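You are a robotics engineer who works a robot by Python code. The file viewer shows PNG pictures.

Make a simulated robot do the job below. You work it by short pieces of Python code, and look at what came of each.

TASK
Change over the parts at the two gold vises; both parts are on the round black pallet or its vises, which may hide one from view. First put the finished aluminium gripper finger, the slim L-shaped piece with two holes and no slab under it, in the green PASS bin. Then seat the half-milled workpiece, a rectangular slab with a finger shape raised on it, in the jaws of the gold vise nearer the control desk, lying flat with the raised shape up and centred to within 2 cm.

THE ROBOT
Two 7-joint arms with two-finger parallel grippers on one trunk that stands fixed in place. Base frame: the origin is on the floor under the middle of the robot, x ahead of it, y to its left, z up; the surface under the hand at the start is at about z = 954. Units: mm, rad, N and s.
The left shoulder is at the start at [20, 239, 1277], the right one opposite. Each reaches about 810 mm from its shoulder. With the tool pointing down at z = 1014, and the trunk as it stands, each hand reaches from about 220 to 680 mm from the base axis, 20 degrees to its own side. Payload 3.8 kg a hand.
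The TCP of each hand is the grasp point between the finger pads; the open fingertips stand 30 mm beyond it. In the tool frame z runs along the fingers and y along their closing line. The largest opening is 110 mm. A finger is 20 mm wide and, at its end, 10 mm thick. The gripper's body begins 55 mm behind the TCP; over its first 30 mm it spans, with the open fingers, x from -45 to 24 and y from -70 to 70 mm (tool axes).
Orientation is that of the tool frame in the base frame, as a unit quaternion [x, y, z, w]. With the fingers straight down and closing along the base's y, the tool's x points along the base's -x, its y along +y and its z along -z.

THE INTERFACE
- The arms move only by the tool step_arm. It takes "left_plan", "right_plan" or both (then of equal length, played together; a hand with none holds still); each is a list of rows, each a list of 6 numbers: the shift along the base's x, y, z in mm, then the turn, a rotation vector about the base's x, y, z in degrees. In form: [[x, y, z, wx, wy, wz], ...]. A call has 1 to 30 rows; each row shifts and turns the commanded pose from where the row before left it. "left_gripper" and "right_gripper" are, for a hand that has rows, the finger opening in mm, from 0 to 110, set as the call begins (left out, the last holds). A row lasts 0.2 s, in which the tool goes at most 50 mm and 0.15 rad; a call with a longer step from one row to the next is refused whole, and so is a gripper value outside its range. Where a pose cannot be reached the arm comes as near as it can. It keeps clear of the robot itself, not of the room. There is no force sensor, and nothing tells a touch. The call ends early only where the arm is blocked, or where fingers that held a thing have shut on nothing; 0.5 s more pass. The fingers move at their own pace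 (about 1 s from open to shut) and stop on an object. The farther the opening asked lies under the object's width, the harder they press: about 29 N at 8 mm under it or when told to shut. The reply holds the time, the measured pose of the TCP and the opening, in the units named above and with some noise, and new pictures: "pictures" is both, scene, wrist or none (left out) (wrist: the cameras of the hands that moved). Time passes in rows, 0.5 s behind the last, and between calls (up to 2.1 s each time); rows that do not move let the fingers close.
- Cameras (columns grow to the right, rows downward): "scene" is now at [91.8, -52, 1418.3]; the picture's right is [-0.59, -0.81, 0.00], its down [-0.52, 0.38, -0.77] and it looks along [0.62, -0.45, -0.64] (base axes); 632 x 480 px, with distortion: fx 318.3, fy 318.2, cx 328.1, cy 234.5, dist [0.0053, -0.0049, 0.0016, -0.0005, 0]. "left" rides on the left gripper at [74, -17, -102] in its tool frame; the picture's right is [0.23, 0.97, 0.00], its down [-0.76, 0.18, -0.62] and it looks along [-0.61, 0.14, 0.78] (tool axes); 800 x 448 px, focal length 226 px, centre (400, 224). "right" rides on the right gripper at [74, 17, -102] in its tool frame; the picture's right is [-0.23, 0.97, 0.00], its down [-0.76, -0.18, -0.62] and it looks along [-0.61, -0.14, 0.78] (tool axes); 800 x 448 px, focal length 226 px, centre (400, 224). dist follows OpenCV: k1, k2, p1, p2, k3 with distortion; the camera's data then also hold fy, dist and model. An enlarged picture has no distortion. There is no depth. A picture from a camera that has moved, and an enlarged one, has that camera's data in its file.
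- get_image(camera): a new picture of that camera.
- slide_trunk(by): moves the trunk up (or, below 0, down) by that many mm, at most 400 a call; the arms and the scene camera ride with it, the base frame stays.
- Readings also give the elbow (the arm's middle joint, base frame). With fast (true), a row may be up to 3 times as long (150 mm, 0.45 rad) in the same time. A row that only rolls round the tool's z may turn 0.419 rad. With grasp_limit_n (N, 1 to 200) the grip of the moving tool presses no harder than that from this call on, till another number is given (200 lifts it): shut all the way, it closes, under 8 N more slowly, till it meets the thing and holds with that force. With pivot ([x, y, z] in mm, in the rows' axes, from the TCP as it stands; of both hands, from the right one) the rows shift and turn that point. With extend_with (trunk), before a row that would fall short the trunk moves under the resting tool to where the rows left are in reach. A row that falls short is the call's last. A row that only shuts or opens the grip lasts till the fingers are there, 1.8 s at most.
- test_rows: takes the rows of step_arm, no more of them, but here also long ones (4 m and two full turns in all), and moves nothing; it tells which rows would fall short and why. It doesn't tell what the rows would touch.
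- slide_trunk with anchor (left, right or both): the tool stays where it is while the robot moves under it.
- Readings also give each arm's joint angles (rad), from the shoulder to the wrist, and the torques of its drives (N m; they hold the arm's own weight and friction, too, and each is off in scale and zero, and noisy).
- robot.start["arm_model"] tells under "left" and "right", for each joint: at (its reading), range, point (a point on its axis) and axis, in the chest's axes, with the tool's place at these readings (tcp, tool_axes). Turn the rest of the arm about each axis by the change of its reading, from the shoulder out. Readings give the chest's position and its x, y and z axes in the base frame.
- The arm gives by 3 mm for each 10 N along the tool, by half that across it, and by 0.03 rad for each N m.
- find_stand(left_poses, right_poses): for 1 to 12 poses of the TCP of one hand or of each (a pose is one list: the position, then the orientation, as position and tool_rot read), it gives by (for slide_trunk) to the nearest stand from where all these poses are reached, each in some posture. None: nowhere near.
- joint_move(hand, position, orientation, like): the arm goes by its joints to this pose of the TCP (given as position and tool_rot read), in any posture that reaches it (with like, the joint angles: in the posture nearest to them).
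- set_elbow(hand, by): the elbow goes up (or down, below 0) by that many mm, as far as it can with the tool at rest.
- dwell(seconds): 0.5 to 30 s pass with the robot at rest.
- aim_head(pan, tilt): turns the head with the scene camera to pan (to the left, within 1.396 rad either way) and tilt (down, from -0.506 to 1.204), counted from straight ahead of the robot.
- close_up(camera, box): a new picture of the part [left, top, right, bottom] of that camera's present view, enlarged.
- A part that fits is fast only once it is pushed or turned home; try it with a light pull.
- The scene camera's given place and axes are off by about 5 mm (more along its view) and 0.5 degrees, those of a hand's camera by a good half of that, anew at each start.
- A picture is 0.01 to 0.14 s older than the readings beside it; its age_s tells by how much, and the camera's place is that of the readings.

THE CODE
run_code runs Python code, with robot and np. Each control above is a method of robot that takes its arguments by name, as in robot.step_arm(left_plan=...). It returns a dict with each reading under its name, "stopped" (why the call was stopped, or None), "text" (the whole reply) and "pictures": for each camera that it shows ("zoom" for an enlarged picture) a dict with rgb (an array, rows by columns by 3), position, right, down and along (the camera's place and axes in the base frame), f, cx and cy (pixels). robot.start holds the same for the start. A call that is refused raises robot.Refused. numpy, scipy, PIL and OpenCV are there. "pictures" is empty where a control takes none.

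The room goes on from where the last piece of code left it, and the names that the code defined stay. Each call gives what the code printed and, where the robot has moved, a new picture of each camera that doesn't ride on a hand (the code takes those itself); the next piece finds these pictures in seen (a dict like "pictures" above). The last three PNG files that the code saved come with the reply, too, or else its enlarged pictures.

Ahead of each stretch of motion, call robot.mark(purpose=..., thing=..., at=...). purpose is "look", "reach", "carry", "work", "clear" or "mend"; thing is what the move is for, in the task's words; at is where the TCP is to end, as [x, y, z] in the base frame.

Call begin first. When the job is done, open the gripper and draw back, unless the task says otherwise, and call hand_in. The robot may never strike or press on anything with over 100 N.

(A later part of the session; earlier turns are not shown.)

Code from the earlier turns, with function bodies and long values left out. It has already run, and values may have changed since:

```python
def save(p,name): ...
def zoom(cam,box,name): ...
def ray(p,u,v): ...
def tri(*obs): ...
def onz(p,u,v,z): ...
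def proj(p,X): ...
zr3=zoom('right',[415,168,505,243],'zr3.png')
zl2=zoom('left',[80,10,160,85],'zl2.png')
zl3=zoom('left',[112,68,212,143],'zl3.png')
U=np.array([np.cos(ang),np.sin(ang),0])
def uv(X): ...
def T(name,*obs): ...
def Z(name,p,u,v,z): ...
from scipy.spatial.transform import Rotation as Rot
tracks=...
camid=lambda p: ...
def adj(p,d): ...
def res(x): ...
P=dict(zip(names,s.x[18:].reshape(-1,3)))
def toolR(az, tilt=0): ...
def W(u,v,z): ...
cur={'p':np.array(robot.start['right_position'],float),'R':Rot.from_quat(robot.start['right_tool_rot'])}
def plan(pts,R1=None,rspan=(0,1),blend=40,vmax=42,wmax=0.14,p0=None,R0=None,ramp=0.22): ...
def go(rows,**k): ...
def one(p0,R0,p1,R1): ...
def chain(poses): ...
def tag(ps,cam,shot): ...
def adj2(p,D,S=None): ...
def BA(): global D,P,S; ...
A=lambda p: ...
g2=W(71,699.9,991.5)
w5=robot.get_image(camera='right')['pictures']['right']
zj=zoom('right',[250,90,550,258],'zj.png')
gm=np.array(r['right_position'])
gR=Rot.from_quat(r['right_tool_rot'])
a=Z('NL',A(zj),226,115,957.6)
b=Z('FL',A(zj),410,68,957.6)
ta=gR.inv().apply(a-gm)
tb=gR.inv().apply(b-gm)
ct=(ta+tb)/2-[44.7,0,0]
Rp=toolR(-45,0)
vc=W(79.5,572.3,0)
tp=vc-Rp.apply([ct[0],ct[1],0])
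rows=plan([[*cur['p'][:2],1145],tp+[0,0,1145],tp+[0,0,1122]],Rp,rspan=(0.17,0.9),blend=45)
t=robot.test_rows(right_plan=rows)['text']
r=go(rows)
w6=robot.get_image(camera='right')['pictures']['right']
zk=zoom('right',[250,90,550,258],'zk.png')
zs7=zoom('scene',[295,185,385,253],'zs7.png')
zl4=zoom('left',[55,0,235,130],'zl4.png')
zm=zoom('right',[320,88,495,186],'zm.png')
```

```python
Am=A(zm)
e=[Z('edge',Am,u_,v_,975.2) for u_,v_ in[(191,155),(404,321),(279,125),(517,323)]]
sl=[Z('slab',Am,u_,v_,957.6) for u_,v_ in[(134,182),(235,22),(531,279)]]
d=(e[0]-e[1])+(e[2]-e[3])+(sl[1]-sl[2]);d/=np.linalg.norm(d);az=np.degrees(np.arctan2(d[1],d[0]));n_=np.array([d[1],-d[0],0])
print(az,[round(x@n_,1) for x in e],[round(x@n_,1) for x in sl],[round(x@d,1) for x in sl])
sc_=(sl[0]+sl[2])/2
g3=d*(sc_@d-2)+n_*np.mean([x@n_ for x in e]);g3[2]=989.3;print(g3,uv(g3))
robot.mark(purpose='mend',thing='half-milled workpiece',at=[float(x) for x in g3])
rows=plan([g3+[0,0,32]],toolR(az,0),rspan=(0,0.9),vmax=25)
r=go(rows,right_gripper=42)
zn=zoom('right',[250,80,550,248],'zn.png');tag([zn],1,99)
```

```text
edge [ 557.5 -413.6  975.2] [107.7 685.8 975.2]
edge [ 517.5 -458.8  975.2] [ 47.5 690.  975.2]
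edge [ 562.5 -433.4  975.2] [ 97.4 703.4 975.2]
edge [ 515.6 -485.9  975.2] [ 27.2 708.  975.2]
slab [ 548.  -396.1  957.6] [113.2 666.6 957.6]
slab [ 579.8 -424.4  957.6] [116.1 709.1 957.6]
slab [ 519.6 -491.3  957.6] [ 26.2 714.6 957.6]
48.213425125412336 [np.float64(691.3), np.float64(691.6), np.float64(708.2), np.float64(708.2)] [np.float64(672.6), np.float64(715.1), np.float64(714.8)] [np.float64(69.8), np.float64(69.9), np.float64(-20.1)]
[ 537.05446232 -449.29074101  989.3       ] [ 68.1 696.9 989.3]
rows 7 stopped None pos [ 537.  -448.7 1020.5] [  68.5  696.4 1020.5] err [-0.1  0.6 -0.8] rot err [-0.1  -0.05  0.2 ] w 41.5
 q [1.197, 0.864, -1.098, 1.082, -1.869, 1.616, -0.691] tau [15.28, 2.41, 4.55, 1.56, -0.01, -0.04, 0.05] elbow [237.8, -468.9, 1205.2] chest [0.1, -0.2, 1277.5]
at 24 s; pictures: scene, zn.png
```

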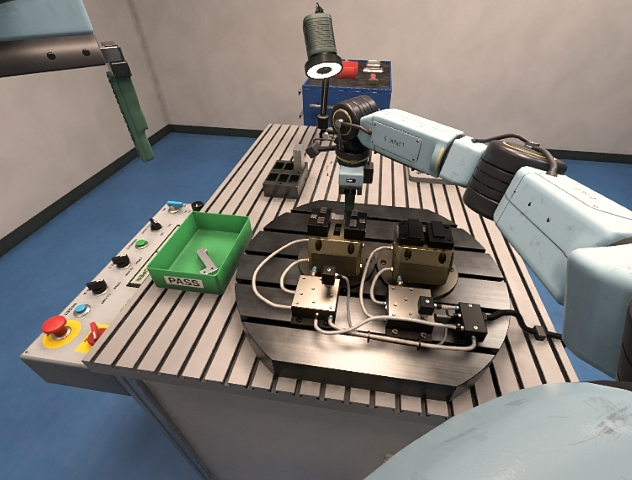

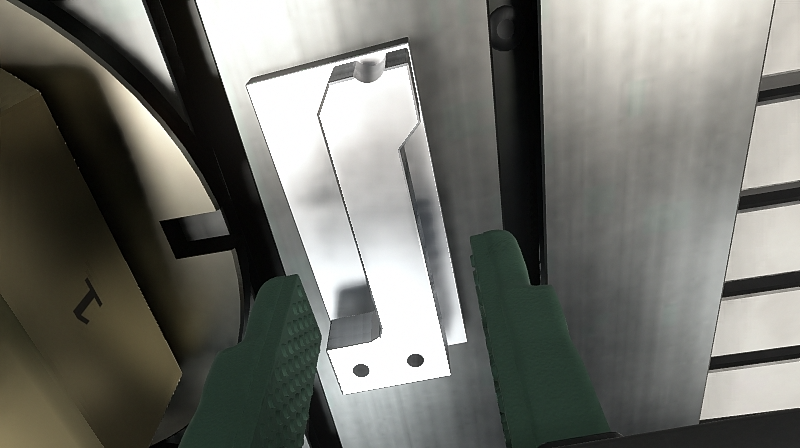

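```python
An=A(zn)
T('h1',(An,361,370),(Am,420.5,384.5));T('h2',(An,415.5,360),(Am,466,333));T('sNL',(An,246,85),(Am,134,182));T('sFR',(An,467,341),(Am,531,279));T('n',(An,398,148),(Am,279,125));T('in2',(An,320,115),(Am,191,155))
r=go(plan([g3],vmax=14))
r=go([[0]*6],right_gripper=0)
zo=zoom('right',[250,90,550,258],'zo.png');tag([zo],1,99)
gm=np.array(r['right_position']);gR=Rot.from_quat(r['right_tool_rot'])
robot.mark(purpose='carry',thing='half-milled workpiece',at=[float(tp[0]),float(tp[1]),1104.])
r=go([[0,0,2,0,0,0],[0,0,4,0,0,0],[0,0,3,0,0,0]])
zp=zoom('right',[250,90,550,258],'zp.png');tag([zp],1,99)
```

```text
h1 [ 500.8 -462.5  974.7] [ 33.  680.9 974.7] [0.2, 0.2]
h2 [ 514.1 -473.8  975.5] [ 34.6 698.3 975.5] [0.3, 0.3]
sNL [ 547.3 -395.2  953.3] [113.4 665.5 953.3] [0.4, 0.4]
sFR [ 520.  -491.4  957.5] [ 26.5 715.  957.5] [0.4, 0.4]
n [ 562.3 -433.3  973.4] [ 97.4 703.2 973.4] [0.3, 0.3]
in2 [ 558.  -413.7  974.8] [108.  686.2 974.8] [0.6, 0.6]
rows 3 stopped None pos [ 538.6 -451.   992.4] [ 68.  699.2 992.4] err [ 1.5 -1.7  3.1] rot err [-0.1  -0.05  0.1 ] w 41.5
 q [1.154, 0.845, -1.107, 1.042, -1.88, 1.555, -0.707] tau [14.66, 2.16, 3.5, 1.07, 0.16, -0.21, -0.05] elbow [239.4, -462.6, 1191.9] chest [-0.5, 0.2, 1278.4]
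rows 1 stopped None pos [ 537.5 -449.8  991.7] [ 68.1 697.6 991.7] err [ 0.4 -0.5  2.4] rot err [-0.   0.   0.1] w 16.5
 q [1.155, 0.845, -1.107, 1.042, -1.878, 1.555, -0.707] tau [13.97, 3.1, 4.03, 0.97, -0.01, 0.12, 0.01] elbow [235.9, -461.5, 1198.0] chest [-0.1, 0.3, 1278.4]
rows 3 stopped None pos [ 537.8 -450.2  998.7] [ 68.  698.1 998.7] err [ 0.7 -0.9  0.4] rot err [-0.05  0.1   0.1 ] w 16.5
 q [1.166, 0.852, -1.105, 1.054, -1.874, 1.573, -0.702] tau [16.54, 3.62, 4.74, 2.13, 0.02, 0.07, 0.02] elbow [239.8, -461.6, 1199.2] chest [-0.5, 0.3, 1276.9]
at 26 s; pictures: scene, zo.png, zp.png
```

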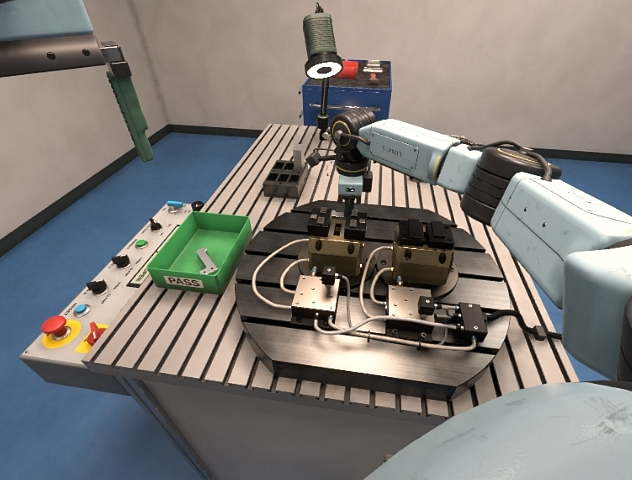

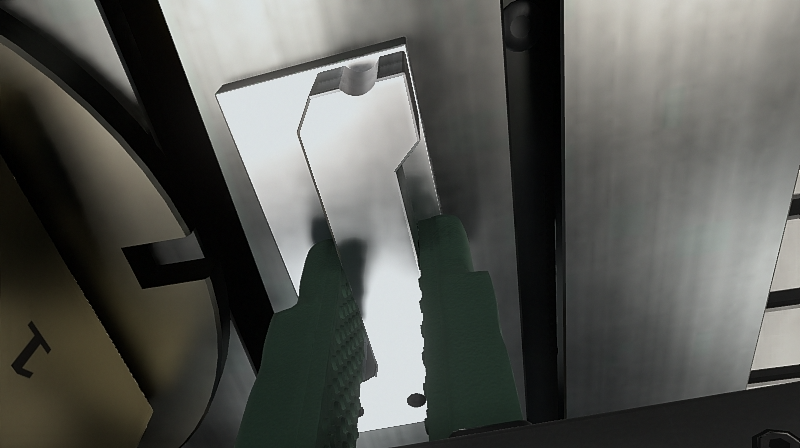

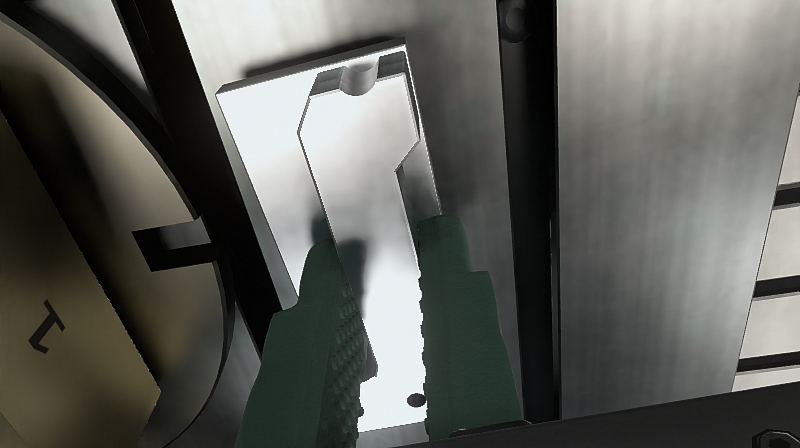

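```python
a=Z('NL',A(zo),216,95,957.6);b=Z('FL',A(zo),405,45,957.6)
ta=gR.inv().apply(a-gm);tb=gR.inv().apply(b-gm);ct=(ta+tb)/2-[44.8,0,0];print(ta,tb,'slab centre in tool',ct)
tp=vc-Rp.apply([ct[0],ct[1],0]);print(tp,uv(tp))
robot.mark(purpose='carry',thing='half-milled workpiece',at=[float(tp[0]),float(tp[1]),1105.])
rows=np.array(plan([[*cur['p'][:2],1145],tp+[0,0,1145],tp+[0,0,1123]],blend=45,vmax=19,ramp=0.2))
N=len(rows);k=np.arange(N);wt=np.clip(np.minimum(k-3,N-1-k)/3,0,1);wt/=wt.sum()
rows[:,3:]=np.outer(wt,np.degrees((Rp*cur['R'].inv()).as_rotvec()))
print(N,np.abs(rows[:,5]).max())
rows=rows.tolist()
t=robot.test_rows(right_plan=rows)['text'];print(t)
assert 'every row' in t
r=go(rows)
w7=robot.get_image(camera='right')['pictures']['right']
zq=zoom('right',[250,90,550,258],'zq.png');tag([w7,zq],1,5)
zs7=zoom('scene',[295,185,385,253],'zs7.png');tag([zs7],0,0)
zl4=zoom('left',[55,0,235,130],'zl4.png');tag([zl4],2,2)
```

```text
NL [ 549.2 -396.1  957.6] [114.1 667.5 957.6]
FL [ 580.6 -423.6  957.6] [117.2 709.1 957.6]
[ 47.88196121 -26.97958099  34.1       ] [48.23099972 14.75874878 34.1       ] slab centre in tool [ 3.25648047 -6.11041611 34.1       ]
[ 451.21038658 -354.48898278    0.        ] [ 73.4 569.1   0. ]
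18 8.47394773867385
every row is in reach
rows 18 stopped None pos [ 451.6 -357.1 1124. ] [  71.8  571.2 1124. ] err [ 0.4 -2.6  1. ] rot err [0.04 0.11 0.08] w 16.5
 q [1.358, 1.059, -1.175, 1.728, -1.642, 1.792, 1.426] tau [13.5, 2.29, 5.52, 0.54, -0.07, -0.06, -0.07] elbow [200.6, -509.3, 1251.2] chest [-0.4, 0.4, 1277.1]
at 30 s; pictures: scene, zq.png, zs7.png, zl4.png
```

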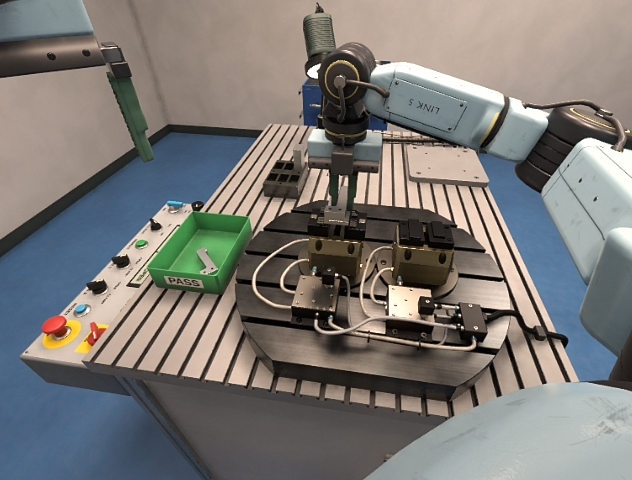

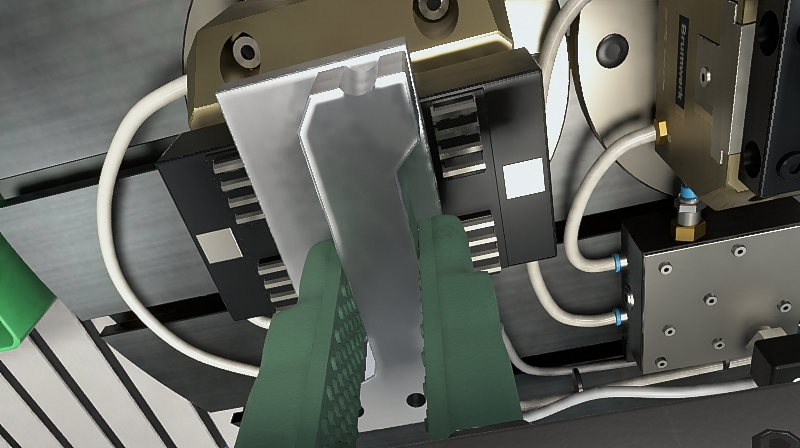

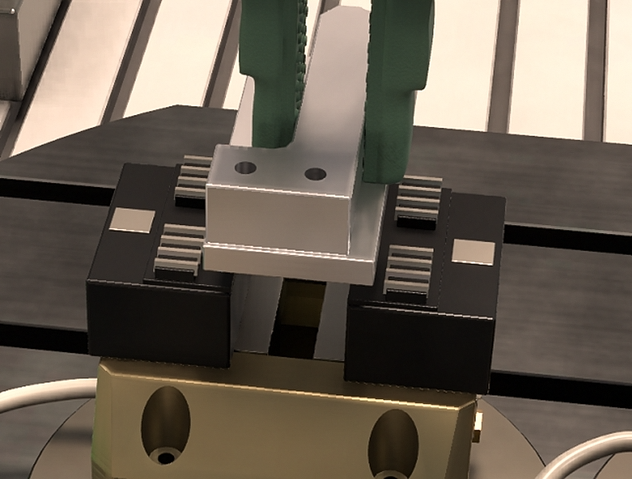

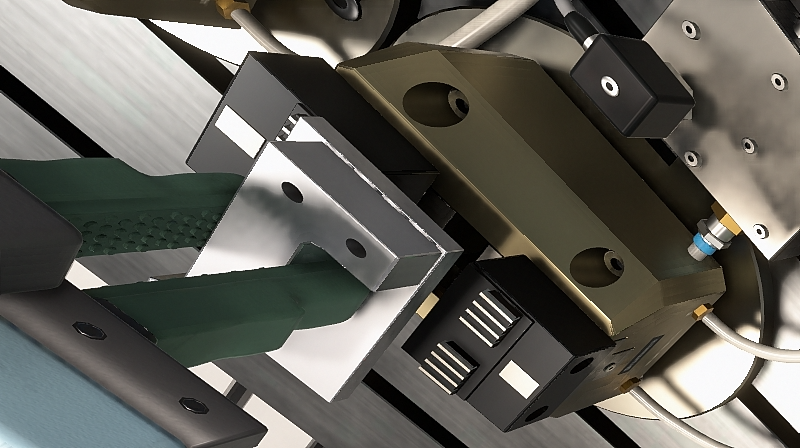

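```python
tag([zs7],0,6);tag([zl4],2,7)
tracks['Rpad']+=[(zq,523,178),(zs7,473.5,251.5)]
tracks['Lpad']+=[(zq,218.5,245.5),(zs7,131.5,219.5),(zl4,517,379.5)]
tracks['Lof']+=[(zq,158,164),(zs7,124,163),(zl4,494,433)]
tracks['Lon']+=[(zq,234,321),(zs7,87,280),(zl4,561,359)]
tracks['Rof']+=[(zq,541,71),(zs7,506,196),(zl4,185,165)]
tracks['Ron']+=[(zq,550,259),(zs7,495,318),(zl4,249,52)]
tracks['qNL']=[(zs7,204,244),(zl4,444,252)]
tracks['qNR']=[(zs7,375,257),(zl4,301,118)]
tracks['qNLb']=[(zs7,204,270),(zl4,462,250)]
tracks['qFL']=[(zq,216,95),(zl4,330,403)]
tracks['qh2']=[(zq,416,400),(zs7,315,174),(zl4,292,192)]
BA()
for n in P:
    if n[0] in 'qRL':print(n,P[n].round(1),uv(P[n]))
Z('qFR',A(zq),405,45,P['qFL'][2])
for n,o in dict(Rn=[(zr3,403,163),(zl2,429,207)],Rf=[(zr3,271,306),(zl2,329,362)],Ln=[(zr3,556,256),(zl3,439,103)],Lf=[(zr3,421,385),(zl3,333,231)]).items():T('insert '+n,*[(A(p),u_,v_) for p,u_,v_ in o])
```

```text
[[ 2.9  1.8  0.2]
 [ 1.3  0.  -2.3]
 [-1.   1.3  2.8]] [[ 0.28  0.44 -0.02]
 [-0.04  0.1  -0.01]
 [ 0.23  0.22 -0.03]] 73.13302650328926
Ron [ 402.2 -370.7 1063.5] [  27.   546.3 1063.5]
Rof [ 440.5 -409.3 1062.5] [  27.3  600.7 1062.5]
Rin [ 428.6 -344.8 1063.9] [  64.1  546.3 1063.9]
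Rif [ 466.2 -381.6 1064.7] [  65.   598.9 1064.7]
Lin [ 450.3 -323.2 1064.4] [  94.6  546.1 1064.4]
Lif [ 488.4 -360.9 1063.6] [  95.4  599.8 1063.6]
Lof [ 514.5 -334.7 1062.8] [ 132.4  599.3 1062.8]
Lon [ 475.9 -296.7 1063.5] [ 131.5  545.1 1063.5]
Rpad [ 426.1 -385.  1063.4] [  34.1  573.2 1063.4]
Lpad [ 490.6 -320.5 1063.3] [ 125.3  572.4 1063.3]
qNL [ 440.7 -307.9 1090.8] [  98.5  528.5 1090.8]
qNR [ 412.  -337.7 1090.6] [  57.2  529.6 1090.6]
qNLb [ 440.7 -308.  1083. ] [  98.5  528.6 1083. ]
qFL [ 504.9 -370.5 1089. ] [ 100.4  618.2 1089. ]
qh2 [ 429.1 -332.6 1107.9] [  73.   538.  1107.9]
qFR [ 475.4 -400.6 1089. ] [  58.3  618.9 1089. ]
insert Rn [ 424.4 -352.8 1069.3] [  55.4  549.1 1069.3] [0.2, 0.2]
insert Rf [ 458.6 -386.8 1068.4] [  56.   597.3 1068.4] [0.1, 0.1]
insert Ln [ 458.8 -319.2 1069. ] [ 103.5  549.2 1069. ] [0.1, 0.1]
insert Lf [ 492.5 -352.7 1068.7] [ 104.1  596.8 1068.7] [0.0, 0.0]
at 30 s; pictures: none, as the robot has not moved
```

```python
tg=W(73.2,570,1105.2)
robot.mark(purpose='carry',thing='half-milled workpiece',at=[float(x) for x in tg])
r=go(plan([tg],vmax=4.5))
zq2=zoom('right',[250,90,550,258],'zq2.png');tag([zq2],1,99)
zs8=zoom('scene',[295,185,385,253],'zs8.png');tag([zs8],0,6)
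zl5=zoom('left',[55,0,235,130],'zl5.png');tag([zl5],2,7)
```

```text
rows 6 stopped None pos [ 450.7 -357.1 1107.2] [  71.2  570.6 1107.2] err [-1.  -1.9  2. ] rot err [0.04 0.11 0.18] w 16.5
 q [1.325, 1.063, -1.185, 1.73, -1.663, 1.756, 1.417] tau [13.17, 1.62, 5.83, -0.17, -0.08, 0.02, -0.06] elbow [199.1, -507.4, 1244.1] chest [-0.5, 0.5, 1277.1]
at 32 s; pictures: scene, zq2.png, zs8.png, zl5.png
```

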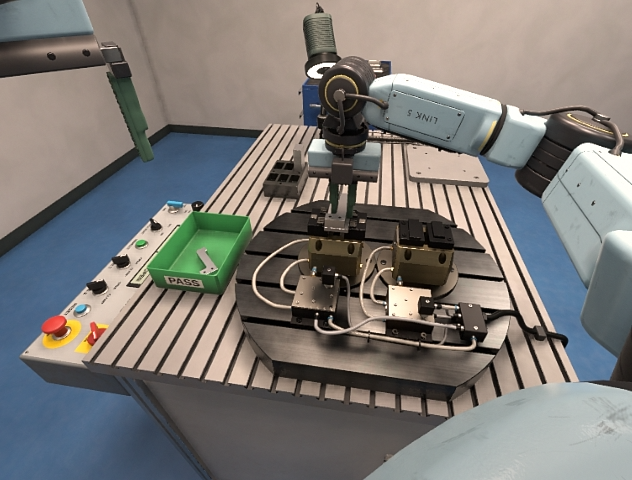

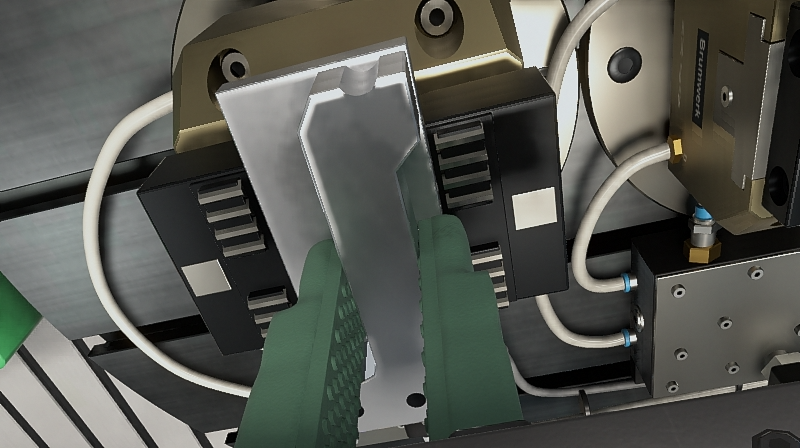

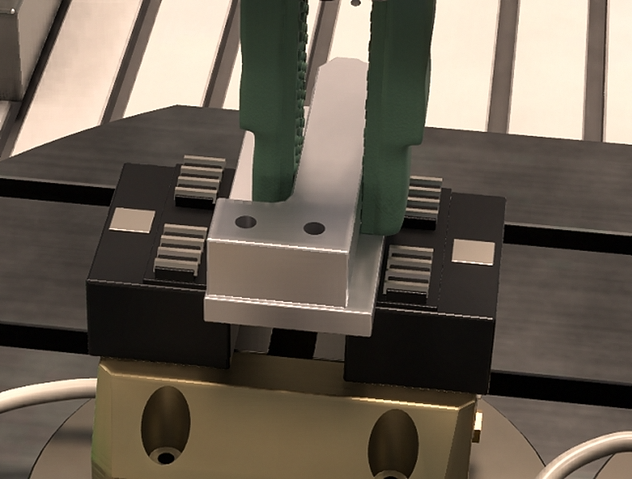

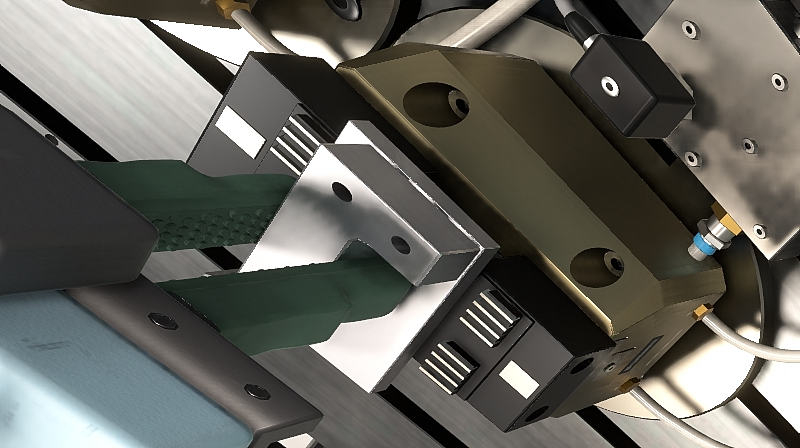

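```python
T('qNLb',(A(zs8),204,320),(A(zl5),500,246))
tg=cur['p']+1.5*U+[0,0,-2.2]
robot.mark(purpose='carry',thing='half-milled workpiece',at=[float(x) for x in tg])
r=go([[*map(float,1.2*U[:2]),-0.6,0,0,0],[*map(float,0.3*U[:2]),-1.6,0,0,0]])
zq3=zoom('right',[250,90,550,258],'zq3.png');tag([zq3],1,99)
zs9=zoom('scene',[295,185,385,253],'zs9.png');tag([zs9],0,6)
zl6=zoom('left',[55,0,235,130],'zl6.png');tag([zl6],2,7)
```

```text
qNLb [ 440.5 -307.5 1067.3] [  98.7  528.1 1067.3] [0.4, 0.4]
rows 2 stopped None pos [ 453.5 -356.8 1104.6] [  73.4  572.4 1104.6] err [ 0.7 -2.6  1.6] rot err [0.04 0.11 0.18] w 16.5
 q [1.323, 1.059, -1.187, 1.726, -1.665, 1.752, 1.417] tau [11.34, 1.57, 4.71, -0.42, -0.08, 0.06, -0.06] elbow [201.1, -507.1, 1245.3] chest [-0.7, 0.6, 1277.2]
at 33 s; pictures: scene, zq3.png, zs9.png, zl6.png
```

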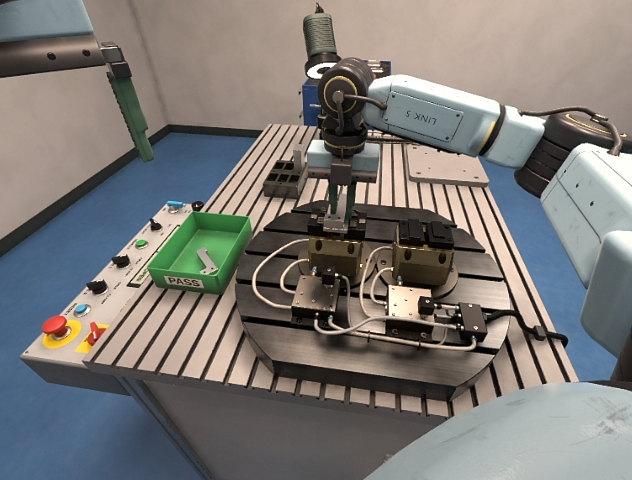

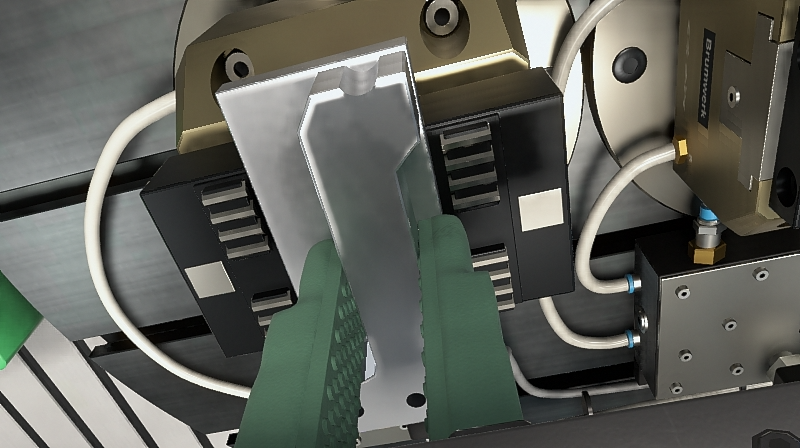

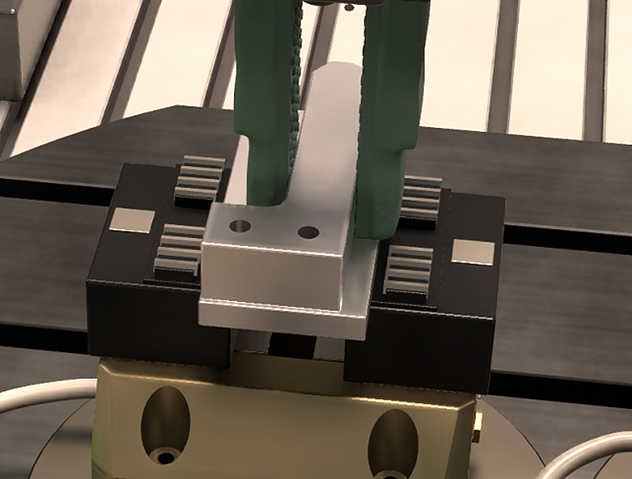

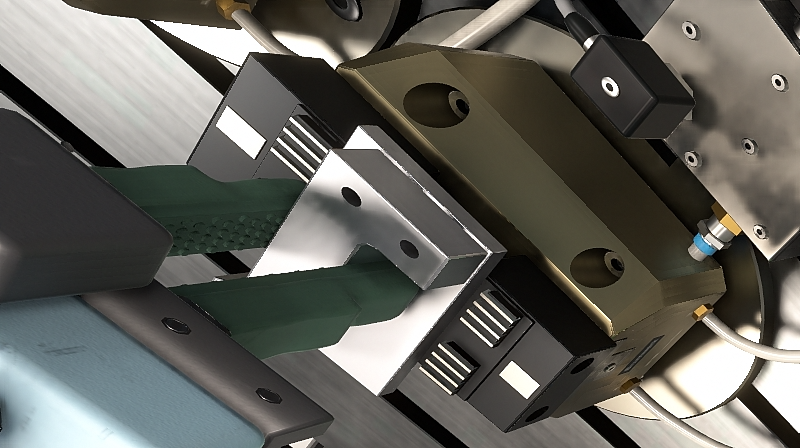

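```python
end=cur['p']+[0,0,125]
robot.mark(purpose='clear',thing='half-milled workpiece',at=[float(x) for x in end])
r=go([[0]*6],right_gripper=50)
r=go(plan([end],vmax=30,ramp=0.3))
zq4=zoom('right',[300,85,500,197],'zq4.png');tag([zq4],1,99)
zs10=zoom('scene',[295,185,385,253],'zs10.png');tag([zs10],0,6)
zl7=zoom('left',[55,0,235,130],'zl7.png');tag([zl7],2,7)
```

```text
rows 1 stopped None pos [ 453.1 -356.7 1104.5] [  73.2  572.  1104.5] err [ 0.3 -2.5  1.5] rot err [-0.04 -0.11  0.08] w 50.3
 q [1.323, 1.059, -1.187, 1.726, -1.665, 1.752, 1.417] tau [11.63, 2.02, 5.21, 0.01, -0.06, -0.12, 0.0] elbow [200.6, -505.3, 1242.3] chest [-0.9, 0.6, 1277.1]
rows 6 stopped None pos [ 452.3 -355.1 1229.4] [  73.7  570.3 1229.4] err [-0.5 -0.9  1.4] rot err [-0.11  0.04  0.08] w 50.4
 q [1.731, 1.016, -1.354, 1.627, -1.461, 1.916, 1.421] tau [12.99, -1.46, 5.17, -1.44, -0.11, 0.11, 0.03] elbow [213.7, -497.5, 1316.3] chest [-0.6, 0.4, 1277.3]
at 35 s; pictures: scene, zq4.png, zs10.png, zl7.png
```

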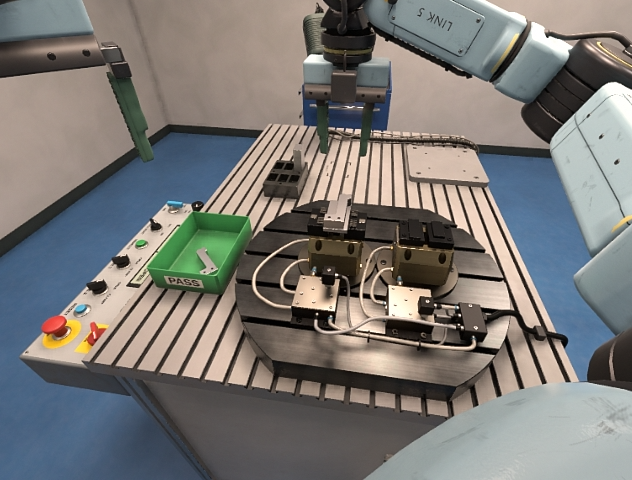

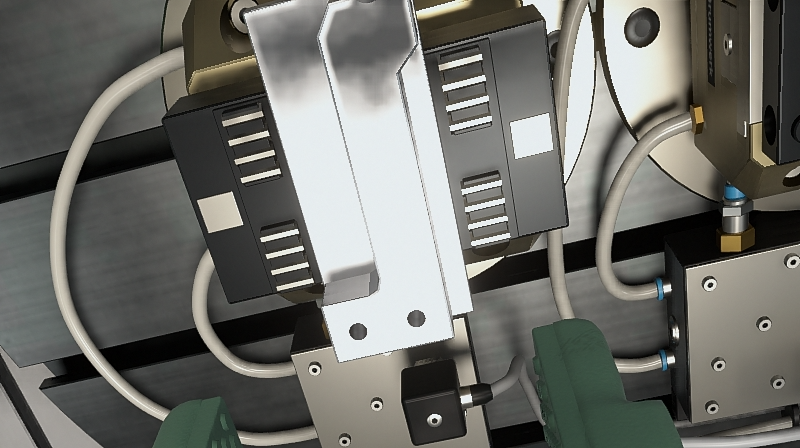

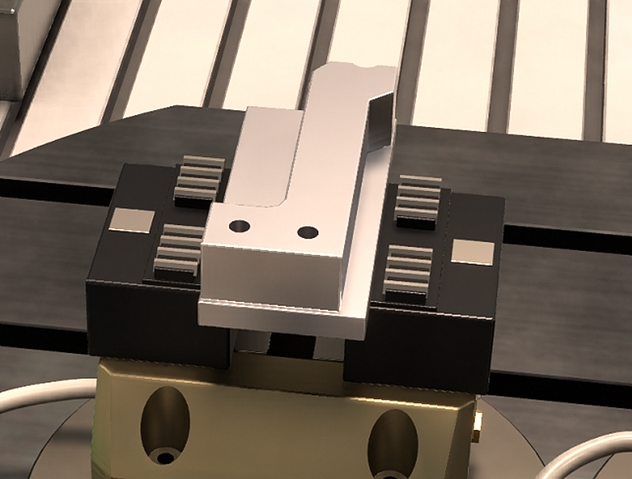

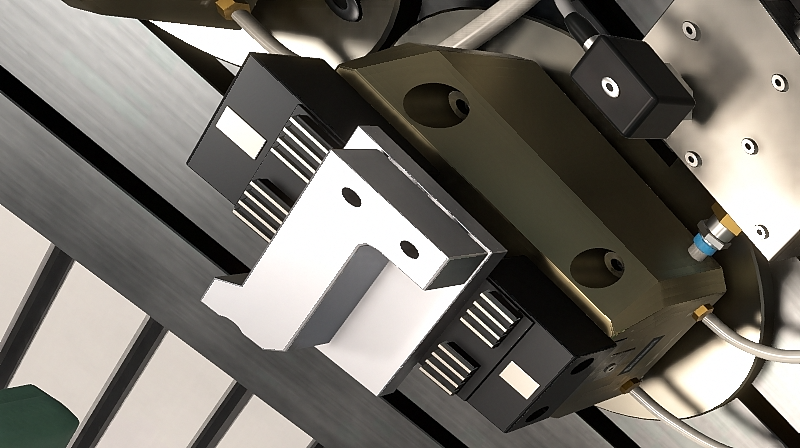

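```python
a=T('NL',(A(zs10),199,300),(A(zl7),490,253));b=T('NR',(A(zs10),365,314),(A(zl7),359,126));c=T('FL',(A(zs10),247,107),(A(zl7),381,395));T('NLb',(A(zs10),199,324),(A(zl7),506,251))
print('centre',uv((b+c)/2),'vise',uv((P['Rpad']+P['Lpad'])/2))
zz=zoom('scene',[20,190,270,370],'zz.png')
zz2=zoom('left',[290,140,470,270],'zz2.png')
```

```text
NL [ 442.  -307.2 1072.9] [  99.9  528.9 1072.9] [0.3, 0.3]
NR [ 412.6 -336.1 1073.5] [  58.7  528.9 1073.5] [0.6, 0.6]
FL [ 506.1 -369.8 1070.8] [ 101.8  618.5 1070.8] [0.9, 0.9]
NLb [ 442.  -307.2 1065.3] [  99.9  528.9 1065.3] [0.2, 0.2]
centre [  80.2  573.7 1072.2] vise [  79.7  572.8 1063.4]
at 35 s; pictures: zz.png, zz2.png
```

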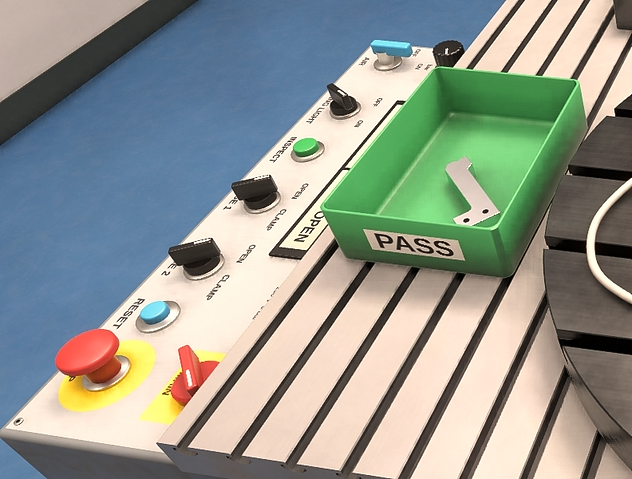

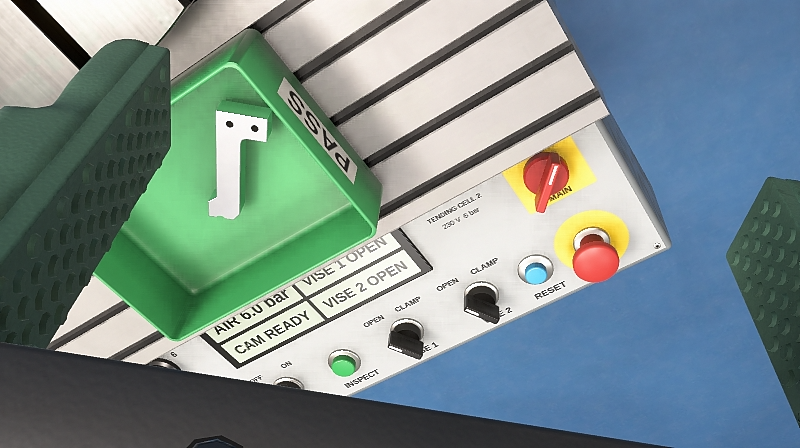

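Request:
hand_in()

```text
Handed in.
```

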